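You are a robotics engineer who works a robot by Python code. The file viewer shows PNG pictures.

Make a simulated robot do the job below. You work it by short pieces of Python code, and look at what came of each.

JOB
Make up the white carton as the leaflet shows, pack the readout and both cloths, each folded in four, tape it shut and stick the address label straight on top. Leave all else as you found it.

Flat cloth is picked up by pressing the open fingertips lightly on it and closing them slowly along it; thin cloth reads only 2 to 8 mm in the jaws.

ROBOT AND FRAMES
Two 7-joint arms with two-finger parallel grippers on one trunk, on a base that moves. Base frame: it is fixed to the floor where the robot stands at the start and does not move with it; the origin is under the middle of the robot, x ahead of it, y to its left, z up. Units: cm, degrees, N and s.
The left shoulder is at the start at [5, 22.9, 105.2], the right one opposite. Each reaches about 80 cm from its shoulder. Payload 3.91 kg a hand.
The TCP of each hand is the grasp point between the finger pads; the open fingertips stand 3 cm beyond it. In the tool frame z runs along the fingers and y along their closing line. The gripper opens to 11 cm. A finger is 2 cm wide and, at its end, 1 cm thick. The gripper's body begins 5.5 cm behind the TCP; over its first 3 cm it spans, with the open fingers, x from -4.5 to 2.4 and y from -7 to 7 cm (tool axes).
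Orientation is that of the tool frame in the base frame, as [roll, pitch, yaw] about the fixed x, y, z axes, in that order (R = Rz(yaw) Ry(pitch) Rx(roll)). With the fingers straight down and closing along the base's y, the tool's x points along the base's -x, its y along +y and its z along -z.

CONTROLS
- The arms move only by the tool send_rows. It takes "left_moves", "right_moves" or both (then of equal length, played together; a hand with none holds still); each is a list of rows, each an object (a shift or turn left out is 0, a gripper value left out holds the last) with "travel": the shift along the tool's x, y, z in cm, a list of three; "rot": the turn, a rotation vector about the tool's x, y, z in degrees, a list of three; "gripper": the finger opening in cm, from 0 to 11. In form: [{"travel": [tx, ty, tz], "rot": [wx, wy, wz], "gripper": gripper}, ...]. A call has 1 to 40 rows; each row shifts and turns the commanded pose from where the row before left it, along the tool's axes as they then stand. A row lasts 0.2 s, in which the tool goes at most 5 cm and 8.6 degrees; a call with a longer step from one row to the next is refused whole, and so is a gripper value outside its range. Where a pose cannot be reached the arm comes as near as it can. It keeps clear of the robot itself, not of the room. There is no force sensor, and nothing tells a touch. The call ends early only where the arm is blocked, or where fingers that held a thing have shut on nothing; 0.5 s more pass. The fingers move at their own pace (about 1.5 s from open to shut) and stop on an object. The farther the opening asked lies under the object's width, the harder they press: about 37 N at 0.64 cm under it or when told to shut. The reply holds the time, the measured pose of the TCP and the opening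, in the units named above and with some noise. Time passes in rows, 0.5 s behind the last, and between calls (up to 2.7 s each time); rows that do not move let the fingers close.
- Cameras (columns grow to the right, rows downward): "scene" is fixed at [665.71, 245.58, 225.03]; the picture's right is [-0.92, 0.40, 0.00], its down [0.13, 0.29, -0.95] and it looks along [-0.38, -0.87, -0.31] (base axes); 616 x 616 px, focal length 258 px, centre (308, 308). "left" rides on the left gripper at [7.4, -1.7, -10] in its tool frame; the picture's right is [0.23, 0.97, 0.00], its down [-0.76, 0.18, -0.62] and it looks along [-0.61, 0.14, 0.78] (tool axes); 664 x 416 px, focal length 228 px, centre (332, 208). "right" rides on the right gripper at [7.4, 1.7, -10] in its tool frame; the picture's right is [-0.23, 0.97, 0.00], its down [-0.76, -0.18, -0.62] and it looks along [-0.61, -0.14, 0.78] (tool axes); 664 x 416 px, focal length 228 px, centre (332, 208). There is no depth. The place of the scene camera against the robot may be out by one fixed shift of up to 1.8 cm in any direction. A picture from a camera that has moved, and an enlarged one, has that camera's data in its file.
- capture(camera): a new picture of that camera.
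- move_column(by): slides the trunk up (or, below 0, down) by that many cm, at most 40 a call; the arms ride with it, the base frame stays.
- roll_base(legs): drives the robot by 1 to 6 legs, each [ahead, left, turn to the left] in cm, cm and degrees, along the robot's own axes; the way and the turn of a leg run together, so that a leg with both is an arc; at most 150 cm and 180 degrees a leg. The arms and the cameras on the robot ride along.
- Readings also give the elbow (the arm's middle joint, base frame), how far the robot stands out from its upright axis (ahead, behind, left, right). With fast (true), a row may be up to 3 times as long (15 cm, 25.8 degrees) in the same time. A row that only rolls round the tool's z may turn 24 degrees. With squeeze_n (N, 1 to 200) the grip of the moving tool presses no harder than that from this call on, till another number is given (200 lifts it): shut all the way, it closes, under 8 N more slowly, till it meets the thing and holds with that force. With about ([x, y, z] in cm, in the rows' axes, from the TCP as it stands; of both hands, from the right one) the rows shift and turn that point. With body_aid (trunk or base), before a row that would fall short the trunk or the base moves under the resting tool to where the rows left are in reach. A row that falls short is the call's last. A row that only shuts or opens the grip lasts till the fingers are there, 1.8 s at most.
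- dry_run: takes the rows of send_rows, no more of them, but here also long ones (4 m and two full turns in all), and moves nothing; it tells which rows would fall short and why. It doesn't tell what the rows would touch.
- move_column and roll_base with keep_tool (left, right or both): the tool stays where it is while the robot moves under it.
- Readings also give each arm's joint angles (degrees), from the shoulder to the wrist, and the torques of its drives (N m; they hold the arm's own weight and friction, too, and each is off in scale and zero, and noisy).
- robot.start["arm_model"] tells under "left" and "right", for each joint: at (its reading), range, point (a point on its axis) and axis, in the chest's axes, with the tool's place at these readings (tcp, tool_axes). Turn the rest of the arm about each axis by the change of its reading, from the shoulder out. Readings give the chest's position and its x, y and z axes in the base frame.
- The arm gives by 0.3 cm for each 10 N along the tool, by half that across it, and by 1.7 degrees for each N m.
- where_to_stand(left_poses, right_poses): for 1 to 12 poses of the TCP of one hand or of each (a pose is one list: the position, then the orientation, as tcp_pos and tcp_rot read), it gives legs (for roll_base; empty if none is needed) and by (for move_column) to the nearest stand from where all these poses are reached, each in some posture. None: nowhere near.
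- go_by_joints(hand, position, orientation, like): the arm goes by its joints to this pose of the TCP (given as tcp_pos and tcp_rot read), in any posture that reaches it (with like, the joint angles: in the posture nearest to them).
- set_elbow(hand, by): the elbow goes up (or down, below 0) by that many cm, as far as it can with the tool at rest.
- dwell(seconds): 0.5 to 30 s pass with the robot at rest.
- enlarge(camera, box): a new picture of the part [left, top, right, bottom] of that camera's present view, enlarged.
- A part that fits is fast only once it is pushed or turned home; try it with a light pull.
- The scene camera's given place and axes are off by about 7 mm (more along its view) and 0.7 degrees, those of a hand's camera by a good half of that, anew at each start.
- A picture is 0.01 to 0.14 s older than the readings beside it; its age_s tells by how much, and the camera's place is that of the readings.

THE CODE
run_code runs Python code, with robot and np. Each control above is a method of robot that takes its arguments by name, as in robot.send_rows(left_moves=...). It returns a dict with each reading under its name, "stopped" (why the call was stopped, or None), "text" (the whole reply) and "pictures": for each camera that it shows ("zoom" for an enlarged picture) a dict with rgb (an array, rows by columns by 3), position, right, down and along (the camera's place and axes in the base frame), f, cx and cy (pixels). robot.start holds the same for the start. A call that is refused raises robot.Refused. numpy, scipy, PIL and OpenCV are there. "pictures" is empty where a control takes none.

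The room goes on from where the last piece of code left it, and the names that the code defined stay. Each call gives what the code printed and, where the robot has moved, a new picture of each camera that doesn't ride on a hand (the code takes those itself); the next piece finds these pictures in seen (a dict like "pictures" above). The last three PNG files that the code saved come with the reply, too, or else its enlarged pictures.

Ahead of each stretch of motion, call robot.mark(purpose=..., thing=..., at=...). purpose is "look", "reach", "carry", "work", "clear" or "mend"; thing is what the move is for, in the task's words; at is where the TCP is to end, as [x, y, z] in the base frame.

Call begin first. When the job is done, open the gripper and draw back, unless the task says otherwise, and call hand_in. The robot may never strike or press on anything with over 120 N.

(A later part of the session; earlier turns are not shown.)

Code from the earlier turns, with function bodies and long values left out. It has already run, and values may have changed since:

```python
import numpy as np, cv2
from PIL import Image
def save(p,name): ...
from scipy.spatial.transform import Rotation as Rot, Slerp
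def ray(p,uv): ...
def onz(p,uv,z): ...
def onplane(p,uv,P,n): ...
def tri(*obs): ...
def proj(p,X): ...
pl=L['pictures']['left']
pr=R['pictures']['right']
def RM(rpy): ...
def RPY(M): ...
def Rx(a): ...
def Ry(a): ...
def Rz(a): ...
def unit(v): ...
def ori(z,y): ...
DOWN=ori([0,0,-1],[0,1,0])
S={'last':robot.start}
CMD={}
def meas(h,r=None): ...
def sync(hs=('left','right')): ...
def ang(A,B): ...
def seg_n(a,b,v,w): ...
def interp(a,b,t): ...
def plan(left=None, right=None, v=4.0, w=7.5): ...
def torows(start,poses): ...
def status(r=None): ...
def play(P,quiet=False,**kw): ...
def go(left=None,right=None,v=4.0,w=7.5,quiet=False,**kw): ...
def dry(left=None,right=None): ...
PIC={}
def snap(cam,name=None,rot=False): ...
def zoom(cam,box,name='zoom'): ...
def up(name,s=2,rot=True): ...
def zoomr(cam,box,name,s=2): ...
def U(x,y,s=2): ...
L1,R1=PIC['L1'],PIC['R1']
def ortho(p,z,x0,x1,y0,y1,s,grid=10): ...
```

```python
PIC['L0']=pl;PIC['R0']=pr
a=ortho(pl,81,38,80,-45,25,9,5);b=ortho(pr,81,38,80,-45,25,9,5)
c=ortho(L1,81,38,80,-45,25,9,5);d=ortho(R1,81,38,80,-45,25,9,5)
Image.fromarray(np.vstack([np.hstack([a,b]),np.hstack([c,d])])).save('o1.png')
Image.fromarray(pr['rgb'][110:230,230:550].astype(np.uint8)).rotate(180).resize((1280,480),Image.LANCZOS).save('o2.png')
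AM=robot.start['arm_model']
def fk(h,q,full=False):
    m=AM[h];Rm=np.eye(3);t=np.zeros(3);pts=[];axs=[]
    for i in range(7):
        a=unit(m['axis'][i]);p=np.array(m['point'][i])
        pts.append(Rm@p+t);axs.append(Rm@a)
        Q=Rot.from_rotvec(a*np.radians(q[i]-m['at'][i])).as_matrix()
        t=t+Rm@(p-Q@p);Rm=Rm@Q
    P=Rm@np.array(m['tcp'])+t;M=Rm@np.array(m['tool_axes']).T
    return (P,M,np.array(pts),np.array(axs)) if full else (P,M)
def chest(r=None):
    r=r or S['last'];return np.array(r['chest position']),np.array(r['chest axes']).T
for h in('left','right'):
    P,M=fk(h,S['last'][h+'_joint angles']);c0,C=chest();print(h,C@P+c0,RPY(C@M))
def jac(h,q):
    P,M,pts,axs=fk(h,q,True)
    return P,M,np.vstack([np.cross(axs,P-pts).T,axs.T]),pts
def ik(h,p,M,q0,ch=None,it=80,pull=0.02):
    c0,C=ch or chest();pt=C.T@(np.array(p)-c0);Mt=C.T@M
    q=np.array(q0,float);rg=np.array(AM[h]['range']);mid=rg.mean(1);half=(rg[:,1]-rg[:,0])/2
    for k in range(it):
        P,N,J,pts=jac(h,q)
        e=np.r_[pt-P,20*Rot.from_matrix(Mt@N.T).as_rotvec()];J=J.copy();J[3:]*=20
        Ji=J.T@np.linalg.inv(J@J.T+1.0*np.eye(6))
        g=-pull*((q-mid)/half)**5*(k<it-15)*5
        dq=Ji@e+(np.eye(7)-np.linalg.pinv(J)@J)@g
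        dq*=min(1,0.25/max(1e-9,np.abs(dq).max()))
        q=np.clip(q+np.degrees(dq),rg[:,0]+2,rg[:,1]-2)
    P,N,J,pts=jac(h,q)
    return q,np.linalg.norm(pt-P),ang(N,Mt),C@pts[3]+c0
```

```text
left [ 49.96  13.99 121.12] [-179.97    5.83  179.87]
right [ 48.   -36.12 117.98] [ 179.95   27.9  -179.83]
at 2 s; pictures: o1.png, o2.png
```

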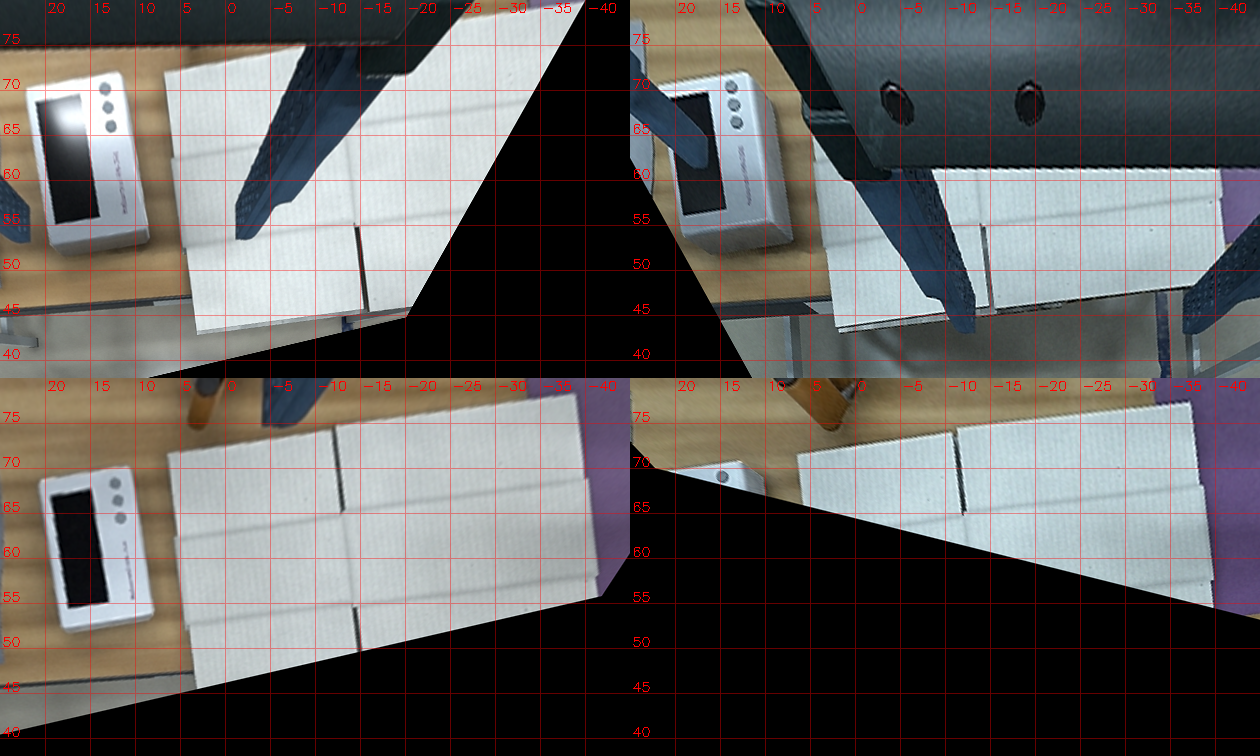

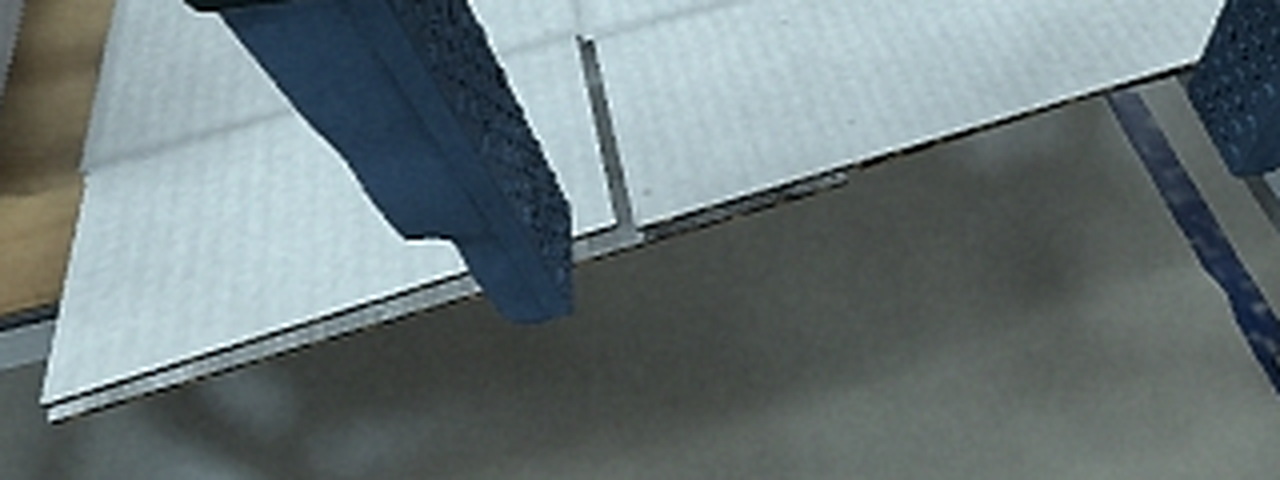

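```python
def track(h,poses,q0=None,ch=None,step=1,show=True):
    q=np.array(q0 if q0 is not None else S['last'][h+'_joint angles'],float);out=[]
    for i,(p,M,*_) in enumerate(poses):
        q,ep,er,el=ik(h,p,M,q,ch,it=30);out.append((q.copy(),ep,er,el))
        if show and (i%step==0 or i==len(poses)-1 or ep>0.5 or er>2): print(i,p,np.round(q),round(ep,1),round(er,1),el)
    return out
cy=7.5
ex=Rz(cy)@[1,0,0];ey=Rz(cy)@[0,1,0]
for yaw in (0,25):
    G=Rz(cy+yaw)@ori([1,0,0],[0,0,1])
    tcp=np.array([45.3,-18,81.0])
    Rv=Rot.from_rotvec(ey*np.radians(90)).as_matrix()@G
    w=[([40,-28,98],Rot.from_rotvec(ey*np.radians(40)).as_matrix()@G,None),(tcp-8*G[:,2],G,None),(tcp,G,None),([52,-17,101],Rot.from_rotvec(ey*np.radians(45)).as_matrix()@G,None),([56,-17,110],Rv,None)]
    print('yaw',yaw);dry(None,w);track('right',plan(None,w,8,15)['right'],step=4)
```

```text
yaw 0
right hand would fall short: row 1, 2, 3, 4 (row 1: joint 4 at its end (1 is at the shoulder); short by 0.4 cm and 1.0 degrees; another posture of the arm reaches the last pose; with body_aid the robot looks for a place from which the rows are in reach)
0 [ 46.67 -34.67 114.67] [ 125.   65.  -84.   98.  -84.   97. -133.] 0.0 0.0 [ 17.12 -50.2  113.7 ]
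4 [ 41.33 -29.33 101.33] [ 103.   86.  -81.  137. -104.   70.  -57.] 0.0 0.0 [  8.92 -53.69 106.39]
5 [ 40. -28.  98.] [  96.   88.  -82.  142. -118.   66.  -34.] 1.9 2.8 [  7.85 -53.83 105.71]
6 [ 39.12 -25.01  92.33] [  78.   90.  -92.  142. -162.   58.   -9.] 8.9 12.4 [  7.15 -53.89 104.61]
7 [ 38.25 -22.03  86.67] [  67.   78. -113.  142. -162.   86.   14.] 20.4 58.4 [ 12.13 -52.89 101.28]
8 [ 37.37 -19.04  81.  ] [ 100.   -1. -145.  142. -162.  113.   82.] 10.3 28.6 [ 35.84 -21.25 108.66]
9 [ 45.3 -18.   81. ] [ 110.   -8. -145.  133. -162.  109.   92.] 14.7 26.8 [ 34.37 -17.69 113.89]
10 [ 47.53 -17.67  87.67] [ 116.   36. -145.  137. -162.   79.   44.] 4.8 23.1 [ 28.94 -40.1  114.99]
12 [ 52. -17. 101.] [ 122.   49. -109.  117. -111.   64.  -22.] 0.0 0.0 [ 23.99 -44.94 116.07]
15 [ 56. -17. 110.] [ 121.   19. -103.   52.  -65.  106.  -64.] 0.0 0.0 [ 31.   -31.11 120.07]
yaw 25
right hand would fall short: row 2, 3, 4 (row 2: joint 3, 5 at its end (1 is at the shoulder); short by 8.4 cm and 19.0 degrees; another posture of the arm reaches the last pose; with body_aid the robot looks for a place from which the rows are in reach)
0 [ 46.67 -34.67 114.67] [ 124.   64.  -84.   95.  -81.   98. -136.] 0.0 0.0 [ 17.46 -50.02 113.79]
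4 [ 41.33 -29.33 101.33] [ 99.  91. -80. 127. -76.  58. -86.] 0.0 0.0 [  6.16 -53.94 105.67]
7 [ 39.04 -24.2   86.67] [ 134.  114. -145.  140. -162.    8.  -43.] 11.3 15.9 [ -2.14 -51.68  95.89]
8 [ 38.55 -22.3   81.  ] [ 135.  133. -145.  137. -151.   -7.  -87.] 20.9 33.9 [ -8.1  -46.37  89.58]
9 [ 45.3 -18.   81. ] [ 149.  145. -145.  139. -148.    8.  -98.] 28.7 44.0 [ -6.36 -41.62  83.12]
10 [ 47.53 -17.67  87.67] [ 161.  115. -145.  142. -162.   26.  -36.] 27.9 35.6 [  2.52 -51.39  93.01]
12 [ 52. -17. 101.] [ 124.   58. -116.  113.  -85.   37.  -52.] 0.0 0.0 [ 20.29 -48.34 114.34]
15 [ 56. -17. 110.] [116.  28. -97.  52. -51.  99. -66.] 0.0 0.0 [ 30.65 -35.48 117.38]
at 2 s; pictures: scene
```

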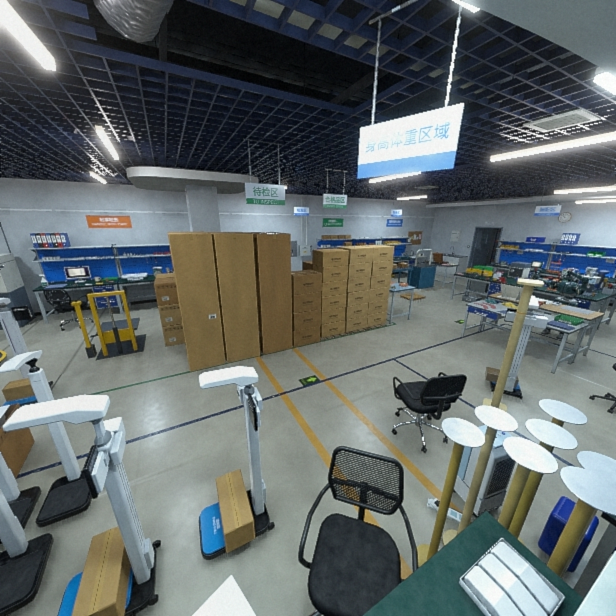

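```python
Z0={}
for h in('left','right'):
    P,M,pts,axs=fk(h,np.zeros(7),True);Z0[h]=(P,M,pts,axs);print(h,P,M,pts,axs,sep='\n')
```

```text
left
[  5.    22.9  -80.01]
[[-1.  0.  0.]
 [-0.  1. -0.]
 [-0. -0. -1.]]
[[  5.    16.46   0.  ]
 [  5.    22.9    0.  ]
 [  5.    22.9   -9.3 ]
 [  7.    22.91 -31.  ]
 [  5.    22.91 -40.6 ]
 [  5.    22.89 -61.  ]
 [  5.    22.9  -66.5 ]]
[[ 0. -1.  0.]
 [ 1.  0.  0.]
 [-0.  0.  1.]
 [ 0. -1.  0.]
 [-0.  0.  1.]
 [ 0. -1.  0.]
 [-0.  0.  1.]]
right
[  5.  -22.9 -80. ]
[[-1. -0.  0.]
 [-0.  1. -0.]
 [-0. -0. -1.]]
[[  5.   -16.46   0.  ]
 [  5.   -22.9    0.  ]
 [  5.   -22.9   -9.3 ]
 [  7.   -22.89 -31.  ]
 [  4.99 -22.9  -40.61]
 [  5.   -22.9  -61.  ]
 [  5.   -22.9  -66.5 ]]
[[ 0. -1.  0.]
 [-1.  0. -0.]
 [-0.  0. -1.]
 [ 0. -1.  0.]
 [ 0. -0. -1.]
 [-0. -1.  0.]
 [ 0. -0. -1.]]
at 2 s; pictures: none, as the robot has not moved
```

```python
RG=np.array(AM['left']['range']);M0=np.diag([-1.,1,-1]);FM=np.diag([1.,-1,1])
def wrap(a): return (a+180)%360-180
def mkchest(x,y,hd,z=105.2): return np.array([x,y,z],float),Rz(hd)
def iks(h,p,M,ch=None,n=90):
    c0,C=ch or chest();p=C.T@(np.array(p,float)-c0);M=C.T@M
    if h=='right': p=FM@p;M=FM@M@FM
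    Wv=p-19*M[:,2]-np.array([5,22.9,0]);d=np.linalg.norm(Wv)
    a=np.hypot(31,2);b=np.hypot(30,2);c=(d*d-a*a-b*b)/(2*a*b)
    if abs(c)>1: return np.zeros((0,7)),np.zeros((0,3)),np.zeros(0)
    q4=np.degrees(np.arccos(c)+np.arctan2(2,31)+np.arctan2(2,30))
    w=np.array([2,0,-31.])+Ry(-q4)@[-2,0,-30]
    u=Wv/d;R0=Rot.align_vectors([u],[w/d])[0].as_matrix()
    ps=np.arange(n)*2*np.pi/n
    R3=Rot.from_rotvec(ps[:,None]*u).as_matrix()@R0
    E=R3@np.array([2,0,-31.])+[5,22.9,0]
    s=Rot.from_matrix(R3).as_euler('YXZ',degrees=True);s[:,0]*=-1
    s2=np.stack([wrap(s[:,0]+180),wrap(180-s[:,1]),wrap(s[:,2]+180)],1)
    Rw=np.transpose(R3@Ry(-q4),(0,2,1))@M@M0
    import warnings
    with warnings.catch_warnings():
        warnings.simplefilter('ignore');e=Rot.from_matrix(Rw).as_euler('ZYZ',degrees=True)
    e[:,1]*=-1
    e2=np.stack([wrap(e[:,0]+180),-e[:,1],wrap(e[:,2]+180)],1)
    Q=np.vstack([np.c_[x,np.full(n,q4),y] for x in(s,s2) for y in(e,e2)]);E=np.tile(E,(4,1))
    if h=='right': E=E@FM
    E=E@C.T+c0
    mg=np.minimum(Q-RG[:,0],RG[:,1]-Q).min(1)
    ok=mg>0
    # elbow must stay out of the trunk
    El=(E-c0)@C;ok&=~((np.abs(El[:,1])<24)&(El[:,0]<22)&(El[:,2]<8))
    return Q[ok],E[ok],mg[ok]
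def best(h,p,M,ch=None):
    Q,E,mg=iks(h,p,M,ch);o=[]
    for sg in(1,-1):
        k=np.where(np.sign(Q[:,5])==sg)[0] if len(Q) else []
        if len(k):
            j=k[np.argmax(mg[k])];o.append('  q6%+d n=%d margin %.0f q=%s elbow=%s ez[%.0f,%.0f]'%(sg,len(k),mg[j],np.round(Q[j]),np.round(E[j]),E[k,2].min(),E[k,2].max()))
    print(h,np.round(p,1),'\n'+'\n'.join(o) if o else 'NONE')
def dp(h,poses,q0=None,ch=None,maxstep=35,show=4):
    prevQ=None;hist=[]
    if q0 is not None: prevQ=np.array([q0],float);cost=np.zeros(1)
    for i,(p,M,*_) in enumerate(poses):
        Q,E,mg=iks(h,p,M,ch)
        if not len(Q): print(h,'no posture at',i,np.round(p,1));return None
        pen=(np.maximum(0,20-mg)/20)**2*400
        if prevQ is None: cost=pen;bk=None
        else:
            D=np.abs(Q[:,None]-prevQ[None]);T=(D**2).sum(2)+1e7*(D.max(2)>maxstep)+cost[None]
            bk=T.argmin(1);cost=T.min(1)+pen
            if cost.min()>1e7: print(h,'no continuous way at',i,np.round(p,1),'from',np.round(prevQ[pc.argmin()]));return None
        pc=cost;hist.append((Q,E,mg,bk));prevQ=Q
    j=cost.argmin();out=[]
    for Q,E,mg,bk in hist[::-1]:
        out.append((Q[j],E[j],mg[j]));j=bk[j] if bk is not None else 0
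    out=out[::-1]
    print(h,'way found, least margin %.0f'%min(o[2] for o in out))
    if show:
        for i,o in enumerate(out):
            if i%show==0 or i==len(out)-1: print('  ',i,np.round(poses[i][0]),np.round(o[0]),np.round(o[1]),round(o[2]))
    return out
def path(wps,v=3,w=6):
    out=[(np.array(wps[0][0],float),wps[0][1])]
    for b in wps[1:]:
        a=out[-1];b=(np.array(b[0],float),b[1]);N=seg_n(a,b,v,w)
        out+=[interp(a,b,k/N) for k in range(1,N+1)]
    return out
for h in('left','right'): best(h,*CMD[h])
Gl=Rz(cy)@ori([1,0,0],[0,0,1]);Gr=Rz(cy)@ori([1,0,0],[0,0,-1])
for ch in (mkchest(0,0,0),mkchest(0,-15,0),mkchest(0,-15,0,90),mkchest(8,-15,0,105)):
    print(ch[0])
    for h in('left','right'):
        for G in(Gl,Gr): best(h,[45.3,-17,81],G,ch)
```

```text
left [ 50.  14. 121.] 
  q6+1 n=14 margin 14 q=[ 147.   11. -133.   55.  -35.  100. -151.] elbow=[ 23.  27. 130.] ez[125,131]
  q6-1 n=14 margin 14 q=[ 147.   11. -133.   55.  145. -100.   29.] elbow=[ 23.  27. 130.] ez[125,131]
right [ 48. -36. 118.] 
  q6+1 n=42 margin 20 q=[ 143.   58. -108.   87.  -77.   95. -152.] elbow=[ 16. -48. 119.] ez[112,135]
  q6-1 n=42 margin 23 q=[-32. 123.  65.  87. 106. -92.  27.] elbow=[ 15. -48. 120.] ez[112,135]
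[  0.    0.  105.2]
left [ 45.3 -17.   81. ] 
  q6+1 n=5 margin 2 q=[  52.  -21. -101.   66.  148.  101. -170.] elbow=[27. 10. 87.] ez[87,90]
  q6-1 n=10 margin 3 q=[ 42. -20. -91.  66. -47. -96.   3.] elbow=[24. 10. 84.] ez[83,90]
left [ 45.3 -17.   81. ] 
  q6+1 n=10 margin 3 q=[ 42. -20. -91.  66. 133.  96.   3.] elbow=[24. 10. 84.] ez[83,90]
  q6-1 n=5 margin 2 q=[  52.  -21. -101.   66.  -32. -101. -170.] elbow=[27. 10. 87.] ez[87,90]
right [ 45.3 -17.   81. ] 
  q6+1 n=31 margin 21 q=[-15.  15. -16. 123. 143.  20. -45.] elbow=[ -1. -30.  76.] ez[75,103]
  q6-1 n=26 margin 21 q=[-18.   5. -10. 123. -12. -15. 103.] elbow=[ -2. -25.  75.] ez[75,103]
right [ 45.3 -17.   81. ] 
  q6+1 n=25 margin 21 q=[-15.  15. -16. 123. 143.  20. 135.] elbow=[ -1. -30.  76.] ez[75,103]
  q6-1 n=32 margin 21 q=[-18.   5. -10. 123. -12. -15. -77.] elbow=[ -2. -25.  75.] ez[75,103]
[  0.  -15.  105.2]
left [ 45.3 -17.   81. ] 
  q6+1 n=12 margin 5 q=[  60.    6. -109.  100.  151.  110. -166.] elbow=[32.  9. 89.] ez[77,106]
  q6-1 n=22 margin 29 q=[ 27.   7. -75. 100. -61. -86.  -9.] elbow=[20. 10. 78.] ez[77,106]
left [ 45.3 -17.   81. ] 
  q6+1 n=20 margin 29 q=[ 27.   7. -75. 100. 119.  86.  -9.] elbow=[20. 10. 78.] ez[77,106]
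  q6-1 n=14 margin 5 q=[  60.    6. -109.  100.  -29. -110. -166.] elbow=[32.  9. 89.] ez[77,106]
right [ 45.3 -17.   81. ] 
  q6+1 n=29 margin 31 q=[  2.  10. -47. 113. 115.  45. -24.] elbow=[  7. -42.  74.] ez[74,100]
  q6-1 n=26 margin 20 q=[ -3.   5. -42. 113. -66. -39. 152.] elbow=[  5. -39.  74.] ez[74,105]
right [ 45.3 -17.   81. ] 
  q6+1 n=21 margin 20 q=[ -3.   5. -42. 113. 114.  39. 152.] elbow=[  5. -39.  74.] ez[74,100]
  q6-1 n=34 margin 31 q=[  2.  10. -47. 113. -65. -45. -24.] elbow=[  7. -42.  74.] ez[74,105]
[  0. -15.  90.]
left [ 45.3 -17.   81. ] 
  q6+1 n=20 margin 22 q=[ 36.  -0. -66. 116. 128.  93. 145.] elbow=[24.  6. 65.] ez[64,107]
  q6-1 n=20 margin 22 q=[ 36.  -0. -66. 116. -52. -93. -35.] elbow=[24.  6. 65.] ez[64,107]
left [ 45.3 -17.   81. ] 
  q6+1 n=20 margin 22 q=[ 36.  -0. -66. 116. 128.  93. -35.] elbow=[24.  6. 65.] ez[64,107]
  q6-1 n=20 margin 22 q=[ 36.  -0. -66. 116. -52. -93. 145.] elbow=[24.  6. 65.] ez[64,107]
right [ 45.3 -17.   81. ] 
  q6+1 n=26 margin 15 q=[ 20.   7. -49. 129. 140.  68. -49.] elbow=[ 17. -40.  61.] ez[61,110]
  q6-1 n=35 margin 15 q=[ 20.   7. -49. 129. -40. -68. 131.] elbow=[ 17. -40.  61.] ez[61,110]
right [ 45.3 -17.   81. ] 
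  q6+1 n=22 margin 15 q=[ 20.   7. -49. 129. 140.  68. 131.] elbow=[ 17. -40.  61.] ez[61,110]
  q6-1 n=39 margin 15 q=[ 20.   7. -49. 129. -40. -68. -49.] elbow=[ 17. -40.  61.] ez[61,110]
[  8. -15. 105.]
left [ 45.3 -17.   81. ] 
  q6+1 n=6 margin 7 q=[ 13.   6. -76. 109. 106.  87. 165.] elbow=[21.  9. 75.] ez[75,78]
  q6-1 n=10 margin 28 q=[ 13.   6. -76. 109. -74. -87. -15.] elbow=[21.  9. 75.] ez[75,82]
left [ 45.3 -17.   81. ] 
  q6+1 n=10 margin 28 q=[ 13.   6. -76. 109. 106.  87. -15.] elbow=[21.  9. 75.] ez[75,82]
  q6-1 n=6 margin 7 q=[ 13.   6. -76. 109. -74. -87. 165.] elbow=[21.  9. 75.] ez[75,78]
right [ 45.3 -17.   81. ] 
  q6+1 n=26 margin 22 q=[-17.   6. -46. 122. 102.  39. -25.] elbow=[  5. -40.  75.] ez[75,92]
  q6-1 n=18 margin 17 q=[-17.   6. -46. 122. -78. -39. 155.] elbow=[  5. -40.  75.] ez[75,92]
right [ 45.3 -17.   81. ] 
  q6+1 n=18 margin 17 q=[-17.   6. -46. 122. 102.  39. 155.] elbow=[  5. -40.  75.] ez[75,92]
  q6-1 n=26 margin 22 q=[-17.   6. -46. 122. -78. -39. -25.] elbow=[  5. -40.  75.] ez[75,92]
at 2 s; pictures: none, as the robot has not moved
```

```python
def about(axis,deg): return Rot.from_rotvec(unit(axis)*np.radians(deg)).as_matrix()
ch1=mkchest(0,-15,0);ch2=mkchest(15,-15,0)
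tcp=np.array([45.3,-17,81.0])
ql=S['last']['left_joint angles'];qr=S['last']['right_joint angles']
pL=path([([50,-1,121],CMD['left'][1]),([42,-10,98],about(ey,45)@Gl),(tcp-6*ex,Gl),(tcp,Gl),([52,-17,101],about(ey,45)@Gl),([54,-17,111],about(ey,90)@Gl)])
o=dp('left',pL,ql,ch1,show=6)
Vl=about(ey,90)@Gl
for nm,C in (('cam below',ori([0,-1,0],[1,0,0])),('cam above',ori([0,-1,0],[-1,0,0]))):
    print(nm,C[:,0])
    for y in(3,-4): best('left',[66,y,96],C,ch2)
for nm,C in (('cam above',ori([0,1,0],[1,0,0])),('cam below',ori([0,1,0],[-1,0,0]))):
    print(nm,C[:,0])
    for y in(-35,-28): best('right',[66,y,96],C,ch2)
if o: dp('left',path([([69,-17,111],Vl),([66,3,108],Rx(-45)@ori([0,0,-1],[1,0,0])),([66,6,96],ori([0,-1,0],[1,0,0]))]),o[-1][0],ch2)
```

```text
left no continuous way at 23 [ 39.7 -16.8  83.1] from [ 106.  -17. -133.  118.   39. -111.   64.]
cam below [ 0.  0. -1.]
left [66  3 96] 
  q6+1 n=41 margin 50 q=[ 79.  56. -90.  81.  -0.  65.  79.] elbow=[ 38.  33. 102.] ez[83,116]
  q6-1 n=34 margin 34 q=[ 40.  37. -20.  81. 130. -80. -69.] elbow=[38. 26. 87.] ez[83,116]
left [66 -4 96] 
  q6+1 n=42 margin 58 q=[ 63.  49. -67.  86. -18.  57.  91.] elbow=[40. 30. 96.] ez[82,115]
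  q6-1 n=35 margin 41 q=[ 40.  29. -21.  86. 122. -74. -65.] elbow=[39. 22. 85.] ez[82,115]
cam above [0. 0. 1.]
left [66  3 96] 
  q6+1 n=41 margin 50 q=[  79.   56.  -90.   81.   -0.   65. -101.] elbow=[ 38.  33. 102.] ez[83,116]
  q6-1 n=34 margin 34 q=[ 40.  37. -20.  81. 130. -80. 111.] elbow=[38. 26. 87.] ez[83,116]
left [66 -4 96] 
  q6+1 n=42 margin 58 q=[ 63.  49. -67.  86. -18.  57. -89.] elbow=[40. 30. 96.] ez[82,115]
  q6-1 n=35 margin 41 q=[ 40.  29. -21.  86. 122. -74. 115.] elbow=[39. 22. 85.] ez[82,115]
cam above [0. 0. 1.]
right [ 66 -35  96] 
  q6+1 n=40 margin 46 q=[  80.   58.  -92.   79.    1.   69. -102.] elbow=[ 38. -63. 102.] ez[83,116]
  q6-1 n=32 margin 32 q=[ 40.  39. -19.  79. 132. -82. 109.] elbow=[ 37. -57.  88.] ez[83,116]
right [ 66 -28  96] 
  q6+1 n=41 margin 57 q=[ 76.  52. -86.  85.  -3.  58. -99.] elbow=[ 40. -61. 100.] ez[82,115]
  q6-1 n=34 margin 39 q=[ 40.  31. -21.  85. 125. -75. 114.] elbow=[ 39. -53.  86.] ez[82,115]
cam below [ 0.  0. -1.]
right [ 66 -35  96] 
  q6+1 n=40 margin 46 q=[ 80.  58. -92.  79.   1.  69.  78.] elbow=[ 38. -63. 102.] ez[83,116]
  q6-1 n=32 margin 32 q=[ 40.  39. -19.  79. 132. -82. -71.] elbow=[ 37. -57.  88.] ez[83,116]
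right [ 66 -28  96] 
  q6+1 n=41 margin 57 q=[ 76.  52. -86.  85.  -3.  58.  81.] elbow=[ 40. -61. 100.] ez[82,115]
  q6-1 n=34 margin 39 q=[ 40.  31. -21.  85. 125. -75. -66.] elbow=[ 39. -53.  86.] ez[82,115]
at 2 s; pictures: none, as the robot has not moved
```

```python
def dryq(left=None,right=None,v=400,w=170):
    P=plan(left,right,v,w)
    r=robot.dry_run(**{h+'_moves':torows(CMD[h],P[h]) for h in P});print('DRY:',r['text'])
for yaw in (15,30,40):
    G=Rz(yaw)@Gl
    tip=np.array([48.3,-18,81.0]);tcp=tip-3*G[:,2]
    print('yaw',yaw);best('right',tcp-6*ex,G)
    wps=[(tcp-6*ex,G),(tcp,G),([49,-19,99],about(ey,40)@G),([53,-19,111],about(ey,90)@G)]
    o=dp('right',path(wps),None,None,show=4)
    dryq(None,[([44,-30,100],Rz(15)@G,None),(tcp-6*ex,G,None)]+[(a,b,None) for a,b in wps[1:]])
```

```text
yaw 15
right [ 39.6 -19.9  81. ] 
  q6+1 n=30 margin 15 q=[ -28.    2.    8.  129. -106.   30. -156.] elbow=[ -8. -24.  77.] ez[77,101]
  q6-1 n=30 margin 15 q=[-28.   2.   8. 129.  74. -30.  24.] elbow=[ -8. -24.  77.] ez[77,101]
right way found, least margin 7
   0 [ 40. -20.  81.] [-28.  30.  -6. 129.  13.  -5. 100.] [ -6. -38.  81.] 15
   4 [ 47. -19.  86.] [ -4.  38. -13. 131.  17. -34. 114.] [  5. -42.  80.] 13
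   8 [ 49. -19.  96.] [ 38.  50. -24. 130.  49. -74. 127.] [ 19. -46.  90.] 14
   12 [ 50. -19. 103.] [ 75.  48. -45. 110.  78. -91. 132.] [ 26. -45. 101.] 24
   16 [ 52. -19. 108.] [ 105.   40.  -73.   81.  104. -100.  127.] [ 29. -41. 112.] 15
   18 [ 53. -19. 111.] [ 113.   31.  -84.   62.  114. -108.  122.] [ 30. -37. 116.] 7
DRY: right hand would fall short: row 2, 3, 4, 5 (row 2: joint 3, 7 at its end (1 is at the shoulder); short by 19.4 cm and 13.0 degrees; another posture of the arm reaches the last pose; with body_aid the robot looks for a place from which the rows are in reach)
yaw 30
right [ 40.  -20.6  81. ] 
  q6+1 n=28 margin 21 q=[-23.  50. -10. 123.  -6.   9. 134.] elbow=[ -1. -46.  86.] ez[75,103]
  q6-1 n=29 margin 21 q=[-21.   6.  16. 123.  89. -49.  19.] elbow=[ -4. -27.  76.] ez[75,103]
right way found, least margin 8
   0 [ 40. -21.  81.] [-20.  57. -17. 123.  38.  11.  94.] [  1. -49.  88.] 21
   4 [ 47. -20.  86.] [  3.  59. -22. 124.  48. -14. 102.] [  8. -49.  88.] 20
   8 [ 49. -19.  96.] [ 39.  61. -28. 124.  72. -54. 115.] [ 16. -49.  94.] 20
   12 [ 50. -19. 103.] [ 73.  54. -45. 106.  93. -79. 122.] [ 24. -47. 101.] 36
   16 [ 52. -19. 108.] [ 96.  43. -61.  79. 109. -97. 124.] [ 29. -43. 108.] 18
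   18 [ 53. -19. 111.] [ 104.   35.  -70.   62.  116. -107.  123.] [ 31. -39. 112.] 8
DRY: right hand would fall short: row 1, 2, 3, 4, 5 (row 1: joint 3, 7 at its end (1 is at the shoulder); short by 0.6 cm and 3.0 degrees; another posture of the arm reaches the last pose; with body_aid the robot looks for a place from which the rows are in reach)
yaw 40
right [ 40.3 -21.   81. ] 
  q6+1 n=26 margin 27 q=[-17.  58. -15. 117.  -7.  20. 142.] elbow=[  2. -49.  89.] ez[75,103]
  q6-1 n=28 margin 27 q=[-15.   9.  18. 117.  95. -61.  17.] elbow=[ -1. -28.  75.] ez[75,103]
right way found, least margin 9
   0 [ 40. -21.  81.] [-14.   6.  20. 117.  93. -65.  17.] [ -1. -27.  75.] 27
   4 [ 47. -20.  86.] [  2.  13.  13. 117.  77. -65.  48.] [  8. -31.  75.] 27
   8 [ 49. -19.  96.] [ 27.  29.   2. 118.  73. -82.  93.] [ 19. -38.  82.] 26
   12 [ 50. -19. 103.] [ 56.  41. -19. 103.  89. -91. 115.] [ 26. -43.  93.] 24
   16 [ 52. -19. 108.] [ 86.  41. -48.  78. 109. -98. 123.] [ 29. -42. 105.] 17
   18 [ 53. -19. 111.] [  96.   36.  -57.   62.  116. -106.  124.] [ 31. -40. 109.] 9
DRY: right hand would fall short: row 1, 2, 3, 4 (row 1: joint 7 at its end (1 is at the shoulder); short by 2.7 cm and 12.0 degrees; another posture of the arm reaches the last pose; with body_aid the robot looks for a place from which the rows are in reach)
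at 2 s; pictures: scene
```

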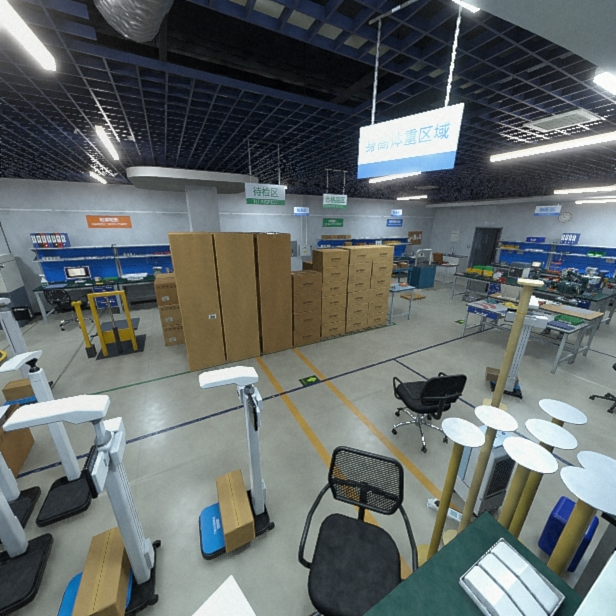

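```python
for yaw in (20,30,40):
    G=Rz(yaw)@Gr
    tip=np.array([48.3,-18,81.0]);tcp=tip-3*G[:,2]
    print('yaw',yaw)
    wps=[(tcp-5*ex,G),(tcp,G),([49,-19,99],about(ey,40)@G),([53,-19,111],about(ey,90)@G)]
    o=dp('right',path([CMD['right'],([44,-28,98],Rz(10)@G)]+wps),qr,None,show=5)
    for mid in ([44,-28,98],[45,-22,105],[42,-30,90]):
        dryq(None,[(mid,Rz(10)@G,None)]+[(a,b,None) for a,b in wps])
```

```text
yaw 20
right no continuous way at 10 [ 46.1 -32.2 108.5] from [ 154.   82. -127.  129. -111.   61. -171.]
DRY: right hand would fall short: row 1, 2, 3, 4, 5 (row 1: joint 1, 3, 7 at its end (1 is at the shoulder); short by 11.4 cm and 66.0 degrees; another posture of the arm reaches the last pose; with body_aid the robot looks for a place from which the rows are in reach)
DRY: right hand would fall short: row 1, 2, 3, 4, 5 (row 1: joint 3, 7 at its end (1 is at the shoulder); short by 6.7 cm and 45.0 degrees; another posture of the arm reaches the last pose; with body_aid the robot looks for a place from which the rows are in reach)
DRY: right hand would fall short: row 1, 2, 3, 4, 5 (row 1: joint 7 at its end (1 is at the shoulder); short by 16.5 cm and 71.0 degrees; another posture of the arm reaches the last pose; with body_aid the robot looks for a place from which the rows are in reach)
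yaw 30
right no continuous way at 9 [ 46.4 -32.7 109.8] from [ 158.   80. -129.  124. -102.   61. -171.]
DRY: right hand would fall short: row 1, 2, 3, 4, 5 (row 1: joint 7 at its end (1 is at the shoulder); short by 13.5 cm and 81.0 degrees; another posture of the arm reaches the last pose; with body_aid the robot looks for a place from which the rows are in reach)
DRY: right hand would fall short: row 1, 2, 3, 4, 5 (row 1: joint 1, 3, 7 at its end (1 is at the shoulder); short by 9.5 cm and 66.0 degrees; another posture of the arm reaches the last pose; with body_aid the robot looks for a place from which the rows are in reach)
DRY: right hand would fall short: row 1, 2, 3, 4, 5 (row 1: joint 7 at its end (1 is at the shoulder); short by 18.2 cm and 82.0 degrees; another posture of the arm reaches the last pose; with body_aid the robot looks for a place from which the rows are in reach)
yaw 40
right no continuous way at 8 [ 46.7 -33.3 111.3] from [ 125.   79.  -91.  118.  -98.   72. -170.]
DRY: right hand would fall short: row 1, 2, 3, 4, 5 (row 1: joint 1, 7 at its end (1 is at the shoulder); short by 14.0 cm and 89.0 degrees; another posture of the arm reaches the last pose; with body_aid the robot looks for a place from which the rows are in reach)
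DRY: right hand would fall short: row 1, 2, 3, 4, 5 (row 1: joint 1, 7 at its end (1 is at the shoulder); short by 11.7 cm and 83.0 degrees; another posture of the arm reaches the last pose; with body_aid the robot looks for a place from which the rows are in reach)
DRY: right hand would fall short: row 1, 2, 3, 4, 5 (row 1: joint 7 at its end (1 is at the shoulder); short by 19.8 cm and 93.0 degrees; another posture of the arm reaches the last pose; with body_aid the robot looks for a place from which the rows are in reach)
at 2 s; pictures: scene
```

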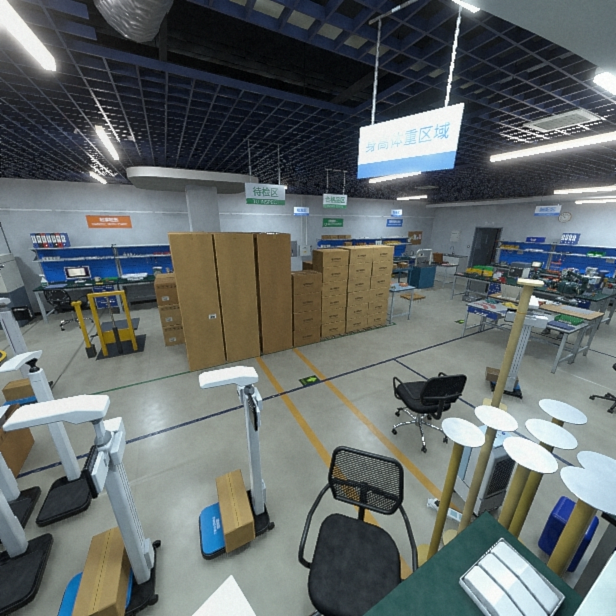

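```python
def jsim(h,q0,q1,ch=None,n=8):
    c0,C=ch or chest()
    for t in np.linspace(0,1,n+1):
        P,M,pts,_=fk(h,np.array(q0)*(1-t)+np.array(q1)*t,True)
        print('  %.2f tcp'%t,np.round(C@P+c0),'z',np.round(C@M[:,2],1),'x',np.round(C@M[:,0],1),'wrist',np.round(C@pts[5]+c0),'elbow',np.round(C@pts[3]+c0))
G=Rz(32)@Gr
pre=np.array([40,-23,85.0])
Q,E,mg=iks('right',pre,G)
for q,e,m in zip(Q,E,mg):
    if q[5]>0: print(np.round(q),np.round(e),round(m))
```

```text
[-17.   8.  22. 126. -91.  56.  27.] [ -2. -28.  75.] 18
[-18.  11.  20. 126. -90.  53.  27.] [ -3. -30.  76.] 18
[-20.  15.  19. 126. -88.  49.  27.] [ -3. -31.  76.] 18
[-21.  18.  17. 126. -86.  45.  27.] [ -4. -33.  77.] 18
[-22.  21.  15. 126. -84.  42.  27.] [ -4. -35.  78.] 18
[-23.  25.  14. 126. -82.  38.  26.] [ -4. -36.  79.] 18
[-24.  28.  12. 126. -79.  35.  25.] [ -4. -38.  80.] 18
[-24.  32.  11. 126. -76.  31.  23.] [ -4. -39.  80.] 18
[-25.  35.   9. 126. -73.  27.  21.] [ -4. -41.  82.] 18
[-26.  39.   8. 126. -69.  24.  19.] [ -4. -42.  83.] 18
[-26.  42.   6. 126. -64.  21.  15.] [ -3. -44.  84.] 18
[-27.  46.   5. 126. -57.  18.   9.] [ -3. -45.  85.] 18
[-27.  49.   3. 126. -47.  15.   1.] [ -2. -46.  86.] 18
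[-28.  53.   1. 126. -34.  12. -10.] [ -2. -48.  88.] 18
[-28.  56.  -0. 126. -17.  11. -27.] [ -1. -49.  89.] 18
[-27.  60.  -2. 126.   4.  10. -46.] [ -0. -50.  90.] 18
[-27.  63.  -5. 126.  24.  11. -65.] [  0. -50.  92.] 18
[-26.  67.  -7. 126.  40.  13. -79.] [  1. -51.  93.] 18
[-25.  70. -11. 126.  52.  16. -89.] [  2. -52.  94.] 18
[-22.  73. -15. 126.  60.  19. -96.] [  3. -52.  96.] 18
[ -18.   77.  -21.  126.   66.   22. -101.] [  4. -53.  97.] 18
[ -10.   80.  -31.  126.   71.   25. -104.] [  6. -53.  99.] 18
[   5.   83.  -47.  126.   74.   29. -106.] [  7. -53. 100.] 18
[  33.   84.  -77.  126.   78.   32. -108.] [  8. -54. 101.] 18
[  69.   84. -115.  126.   80.   36. -109.] [  9. -54. 103.] 18
[  92.   82. -140.  126.   83.   40. -110.] [ 11. -53. 104.] 7
[-14.   2.  26. 126. -95.  63.  27.] [ -1. -25.  75.] 18
[-16.   5.  24. 126. -93.  60.  27.] [ -2. -26.  75.] 18
[ -64.  111.   10.  126.   90.   54. -111.] [ 16. -52. 108.] 2
[ -63.  115.    7.  126.   92.   58. -111.] [ 18. -51. 109.] 3
[ -62.  118.    4.  126.   94.   61. -111.] [ 19. -50. 110.] 4
[ -62.  122.    2.  126.   95.   65. -111.] [ 20. -49. 111.] 4
[ -62.  125.   -0.  126.   97.   68. -110.] [ 22. -48. 112.] 4
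[ -62.  129.   -2.  126.   98.   72. -110.] [ 23. -47. 112.] 4
[ -62.  132.   -4.  126.  100.   76. -109.] [ 24. -46. 113.] 4
[ -63.  136.   -5.  126.  101.   79. -109.] [ 25. -45. 113.] 3
[ -63.  139.   -7.  126.  103.   83. -108.] [ 27. -43. 114.] 3
[ -64.  143.   -8.  126.  105.   86. -107.] [ 28. -42. 114.] 2
[ -64.  146.  -10.  126.  106.   90. -106.] [ 29. -40. 114.] 1
at 2 s; pictures: none, as the robot has not moved
```

```python
for q1 in ([-23,25,14,126,-82,38,26],[-26,42,6,126,-64,21,15]):
    print(q1);jsim('right',qr,q1)
# alternative by rows: let the hand come down pointing forward while rolling the other way
for yaw in (30,40):
    G=Rz(yaw)@Gr;tip=np.array([48.3,-18,81.0]);tcp=tip-3*G[:,2]
    m1=Rz(25)@Ry(-50)@Rz(0)@DOWN
    for rl in (-1,1):
        mid=ori([0.7,0.45,-0.55],[0,1,0])@Rz(rl*70)
        print(yaw,rl,mid[:,0])
        dryq(None,[([48,-26,98],mid,None),(tcp-5*ex,G,None),(tcp,G,None),([49,-19,99],about(ey,40)@G,None),([53,-19,111],about(ey,90)@G,None)])
```

```text
[-23, 25, 14, 126, -82, 38, 26]
  0.00 tcp [ 48. -36. 118.] z [ 0.5  0.  -0.9] x [-0.9 -0.  -0.5] wrist [ 39. -36. 135.] elbow [ 19. -48. 116.]
  0.12 tcp [ 51. -28. 111.] z [ 0.4  0.2 -0.9] x [-0.9  0.2 -0.4] wrist [ 43. -31. 128.] elbow [ 23. -47. 112.]
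  0.25 tcp [ 52. -20. 105.] z [ 0.3  0.4 -0.8] x [-0.9  0.5 -0.1] wrist [ 45. -28. 121.] elbow [ 26. -46. 106.]
  0.38 tcp [ 50. -14. 100.] z [ 0.2  0.6 -0.7] x [-0.8  0.6  0.3] wrist [ 46. -26. 114.] elbow [ 27. -44.  99.]
  0.50 tcp [ 48. -10.  96.] z [ 0.2  0.8 -0.5] x [-0.4  0.6  0.7] wrist [ 45. -26. 107.] elbow [ 25. -43.  92.]
  0.62 tcp [46. -9. 94.] z [ 0.2  0.9 -0.3] x [0.  0.3 0.9] wrist [ 42. -27. 100.] elbow [ 20. -41.  85.]
  0.75 tcp [ 45. -12.  92.] z [ 0.4  0.9 -0.1] x [ 0.5 -0.1  0.9] wrist [ 38. -29.  94.] elbow [ 13. -40.  80.]
  0.88 tcp [ 43. -16.  88.] z [ 0.6  0.8 -0. ] x [ 0.7 -0.5  0.5] wrist [ 33. -32.  88.] elbow [  5. -38.  78.]
  1.00 tcp [ 40. -23.  85.] z [ 0.8  0.6 -0. ] x [ 0.6 -0.8 -0. ] wrist [ 25. -35.  85.] elbow [ -4. -36.  79.]
[-26, 42, 6, 126, -64, 21, 15]
  0.00 tcp [ 48. -36. 118.] z [ 0.5  0.  -0.9] x [-0.9 -0.  -0.5] wrist [ 39. -36. 135.] elbow [ 19. -48. 116.]
  0.12 tcp [ 51. -29. 111.] z [ 0.4  0.2 -0.9] x [-0.9  0.2 -0.4] wrist [ 43. -33. 127.] elbow [ 23. -48. 111.]
  0.25 tcp [ 52. -22. 104.] z [ 0.3  0.5 -0.8] x [-0.9  0.5 -0.1] wrist [ 45. -31. 119.] elbow [ 24. -47. 106.]
  0.38 tcp [ 50. -16.  99.] z [ 0.2  0.7 -0.7] x [-0.7  0.6  0.3] wrist [ 46. -29. 112.] elbow [ 24. -47.  99.]
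  0.50 tcp [ 48. -13.  95.] z [ 0.2  0.8 -0.5] x [-0.4  0.5  0.7] wrist [ 44. -29. 104.] elbow [ 22. -46.  93.]
  0.62 tcp [ 46. -12.  92.] z [ 0.3  0.9 -0.3] x [0.1 0.3 1. ] wrist [ 41. -30.  98.] elbow [ 18. -45.  88.]
  0.75 tcp [ 45. -14.  90.] z [ 0.4  0.9 -0.1] x [ 0.5 -0.1  0.9] wrist [ 37. -31.  92.] elbow [ 11. -45.  84.]
  0.88 tcp [ 43. -18.  88.] z [0.6 0.8 0. ] x [ 0.7 -0.5  0.5] wrist [ 32. -33.  88.] elbow [  4. -44.  83.]
  1.00 tcp [ 40. -23.  85.] z [ 0.8  0.6 -0. ] x [ 0.6 -0.8  0. ] wrist [ 26. -35.  85.] elbow [ -3. -44.  84.]
30 -1 [ 0.12 -0.84 -0.53]
DRY: right hand would fall short: row 1, 2, 3, 4, 5 (row 1: joint 7 at its end (1 is at the shoulder); short by 11.8 cm and 44.0 degrees; another posture of the arm reaches the last pose; with body_aid the robot looks for a place from which the rows are in reach)
30 1 [-0.54  0.84 -0.01]
DRY: every row is in reach
40 -1 [ 0.12 -0.84 -0.53]
DRY: right hand would fall short: row 1, 2, 3, 4, 5 (row 1: joint 7 at its end (1 is at the shoulder); short by 11.8 cm and 44.0 degrees; another posture of the arm reaches the last pose; with body_aid the robot looks for a place from which the rows are in reach)
40 1 [-0.54  0.84 -0.01]
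DRY: every row is in reach
at 2 s; pictures: scene
```

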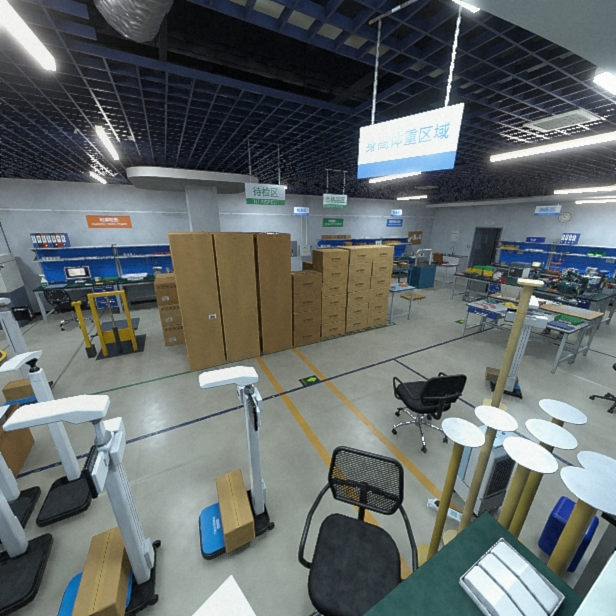

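```python
G=Rz(30)@Gr;mid=ori([0.7,0.45,-0.55],[0,1,0])@Rz(70)
sync()
robot.mark(purpose='reach',thing='white carton',at=[45.7,-19.8,81])
go(None,[([47,-27,99],mid,5.0),([40,-22,86],G,None)])
snap('right','R2');snap('left','L2')
Image.fromarray(PIC['R2']['rgb'].astype(np.uint8)).resize((1328,832),Image.LANCZOS).save('R2_u.png');up('L2')
```

```text
left [ 49.95  14.   121.04] [-180.     5.8  179.9] open 11.0 | off cmd [-0.02 -0.01 -0.07] 0.1 | q [134.2, 17.3, -101.5, 54.7, 120.3, -111.1, 39.4] elbow [26.9, 30.2, 125.91]
right [ 40.16 -21.91  85.91] [-89.7   0.  -52.9] open 5.04 | off cmd [ 0.16  0.09 -0.09] 0.5 | q [64.4, 83.1, -109.5, 129.3, 89.8, 36.2, -119.0] elbow [9.8, -53.4, 102.18]
t 9.3 base [-0.18, -0.06, -0.0] chest [0.01, 0.0, 105.19] stopped None
at 9 s; pictures: scene, L2.png, R2_u.png, L2_u.png
```

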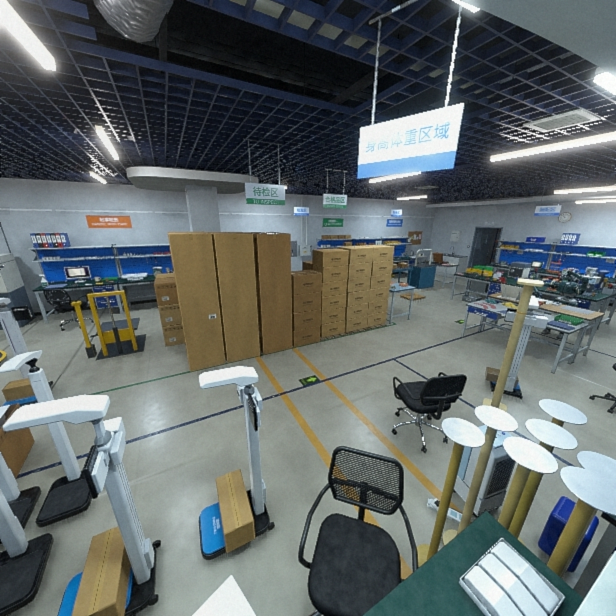

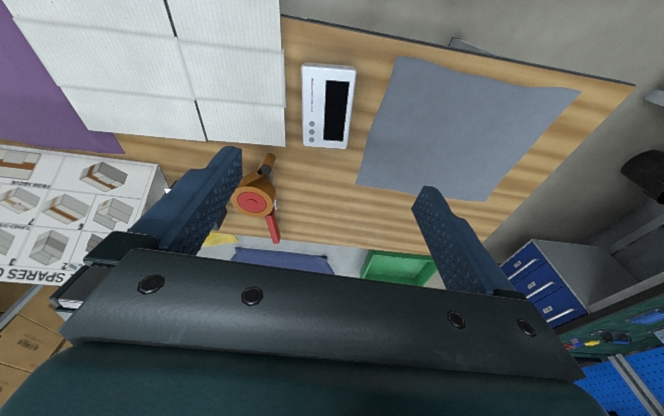

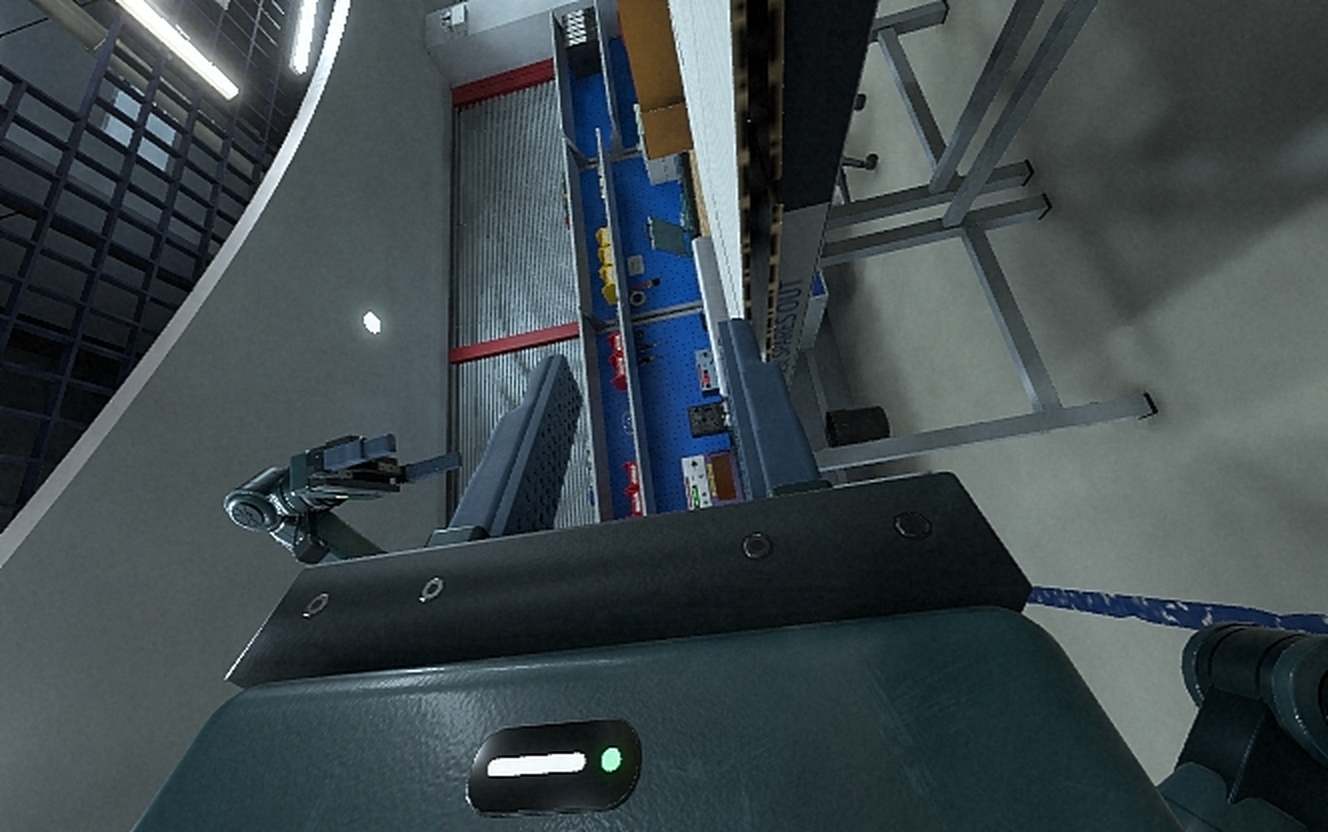

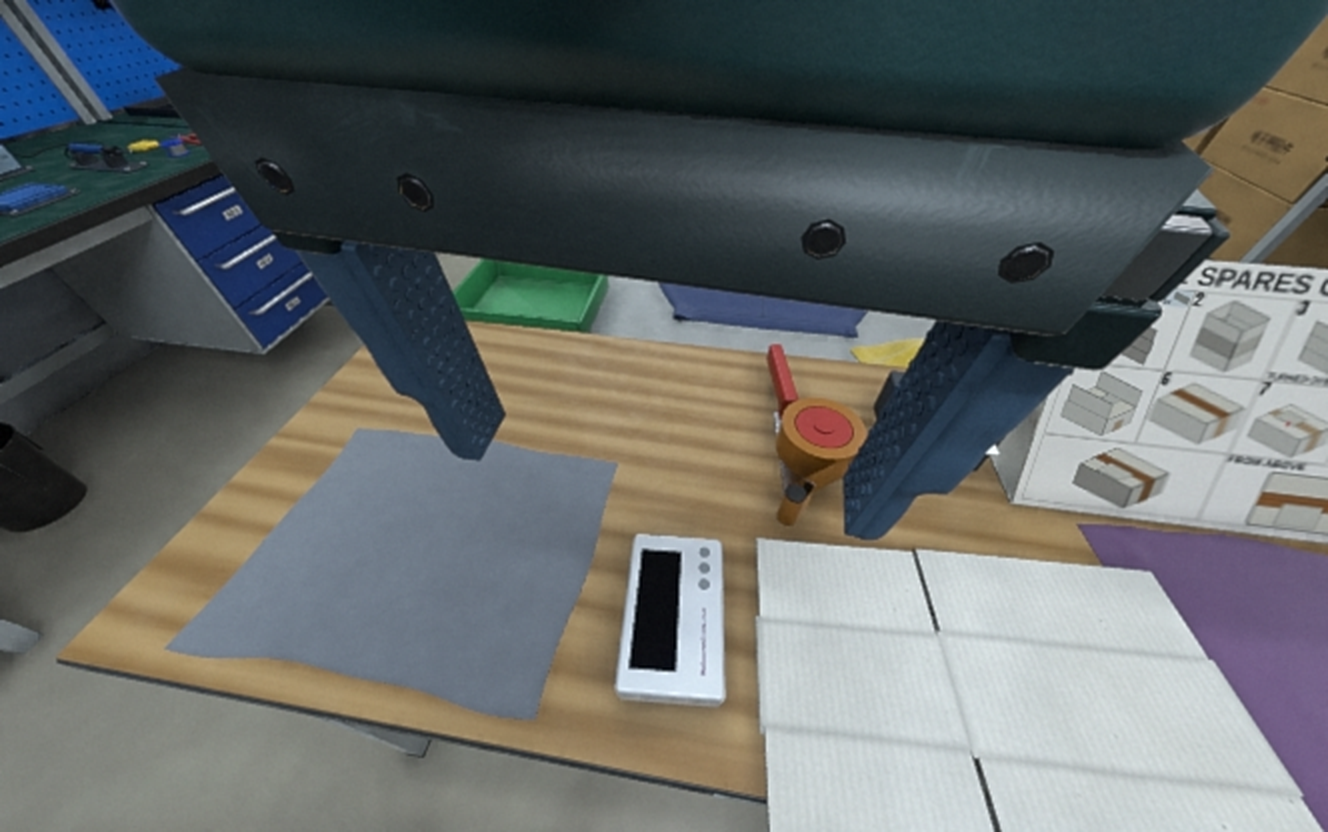

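```python
def zoomn(cam,box,name,s=2,rot=0):
    p=robot.enlarge(camera=cam,box=[int(b) for b in box])['pictures']['zoom'];PIC[name]=p
    im=Image.fromarray(p['rgb'].astype(np.uint8))
    if rot: im=im.rotate(rot,expand=True)
    im.resize((int(im.width*s),int(im.height*s)),Image.LANCZOS).save(name+'.png');return p
zoomn('right',[290,0,490,125],'e1');zoomn('right',[310,80,460,175],'e2')
p=PIC['R2'];print(p['position'])
E0=np.array([43.3,3,0]);nn=ex
for uv in [(733,20),(745,20),(772,20),(783,20),(738,200),(746,200),(772,200),(781,200),(743,310),(750,310),(770,310),(778,310)]:
    print(uv,onplane(p,(uv[0]/2,uv[1]/2),E0,ex))
```

```text
[ 36.66 -33.76  84.11]
(733, 20) [ 47.13 -26.11  82.63]
(745, 20) [ 47.12 -26.04  82.37]
(772, 20) [ 47.1  -25.89  81.79]
(783, 20) [ 47.1  -25.83  81.56]
(738, 200) [ 46.5  -21.29  82.77]
(746, 200) [ 46.49 -21.21  82.52]
(772, 200) [ 46.46 -20.97  81.71]
(781, 200) [ 46.44 -20.88  81.42]
(743, 310) [ 45.71 -15.31  82.85]
(750, 310) [ 45.7  -15.2   82.55]
(770, 310) [ 45.66 -14.89  81.68]
(778, 310) [ 45.64 -14.77  81.33]
at 9 s; pictures: e1.png, e2.png
```

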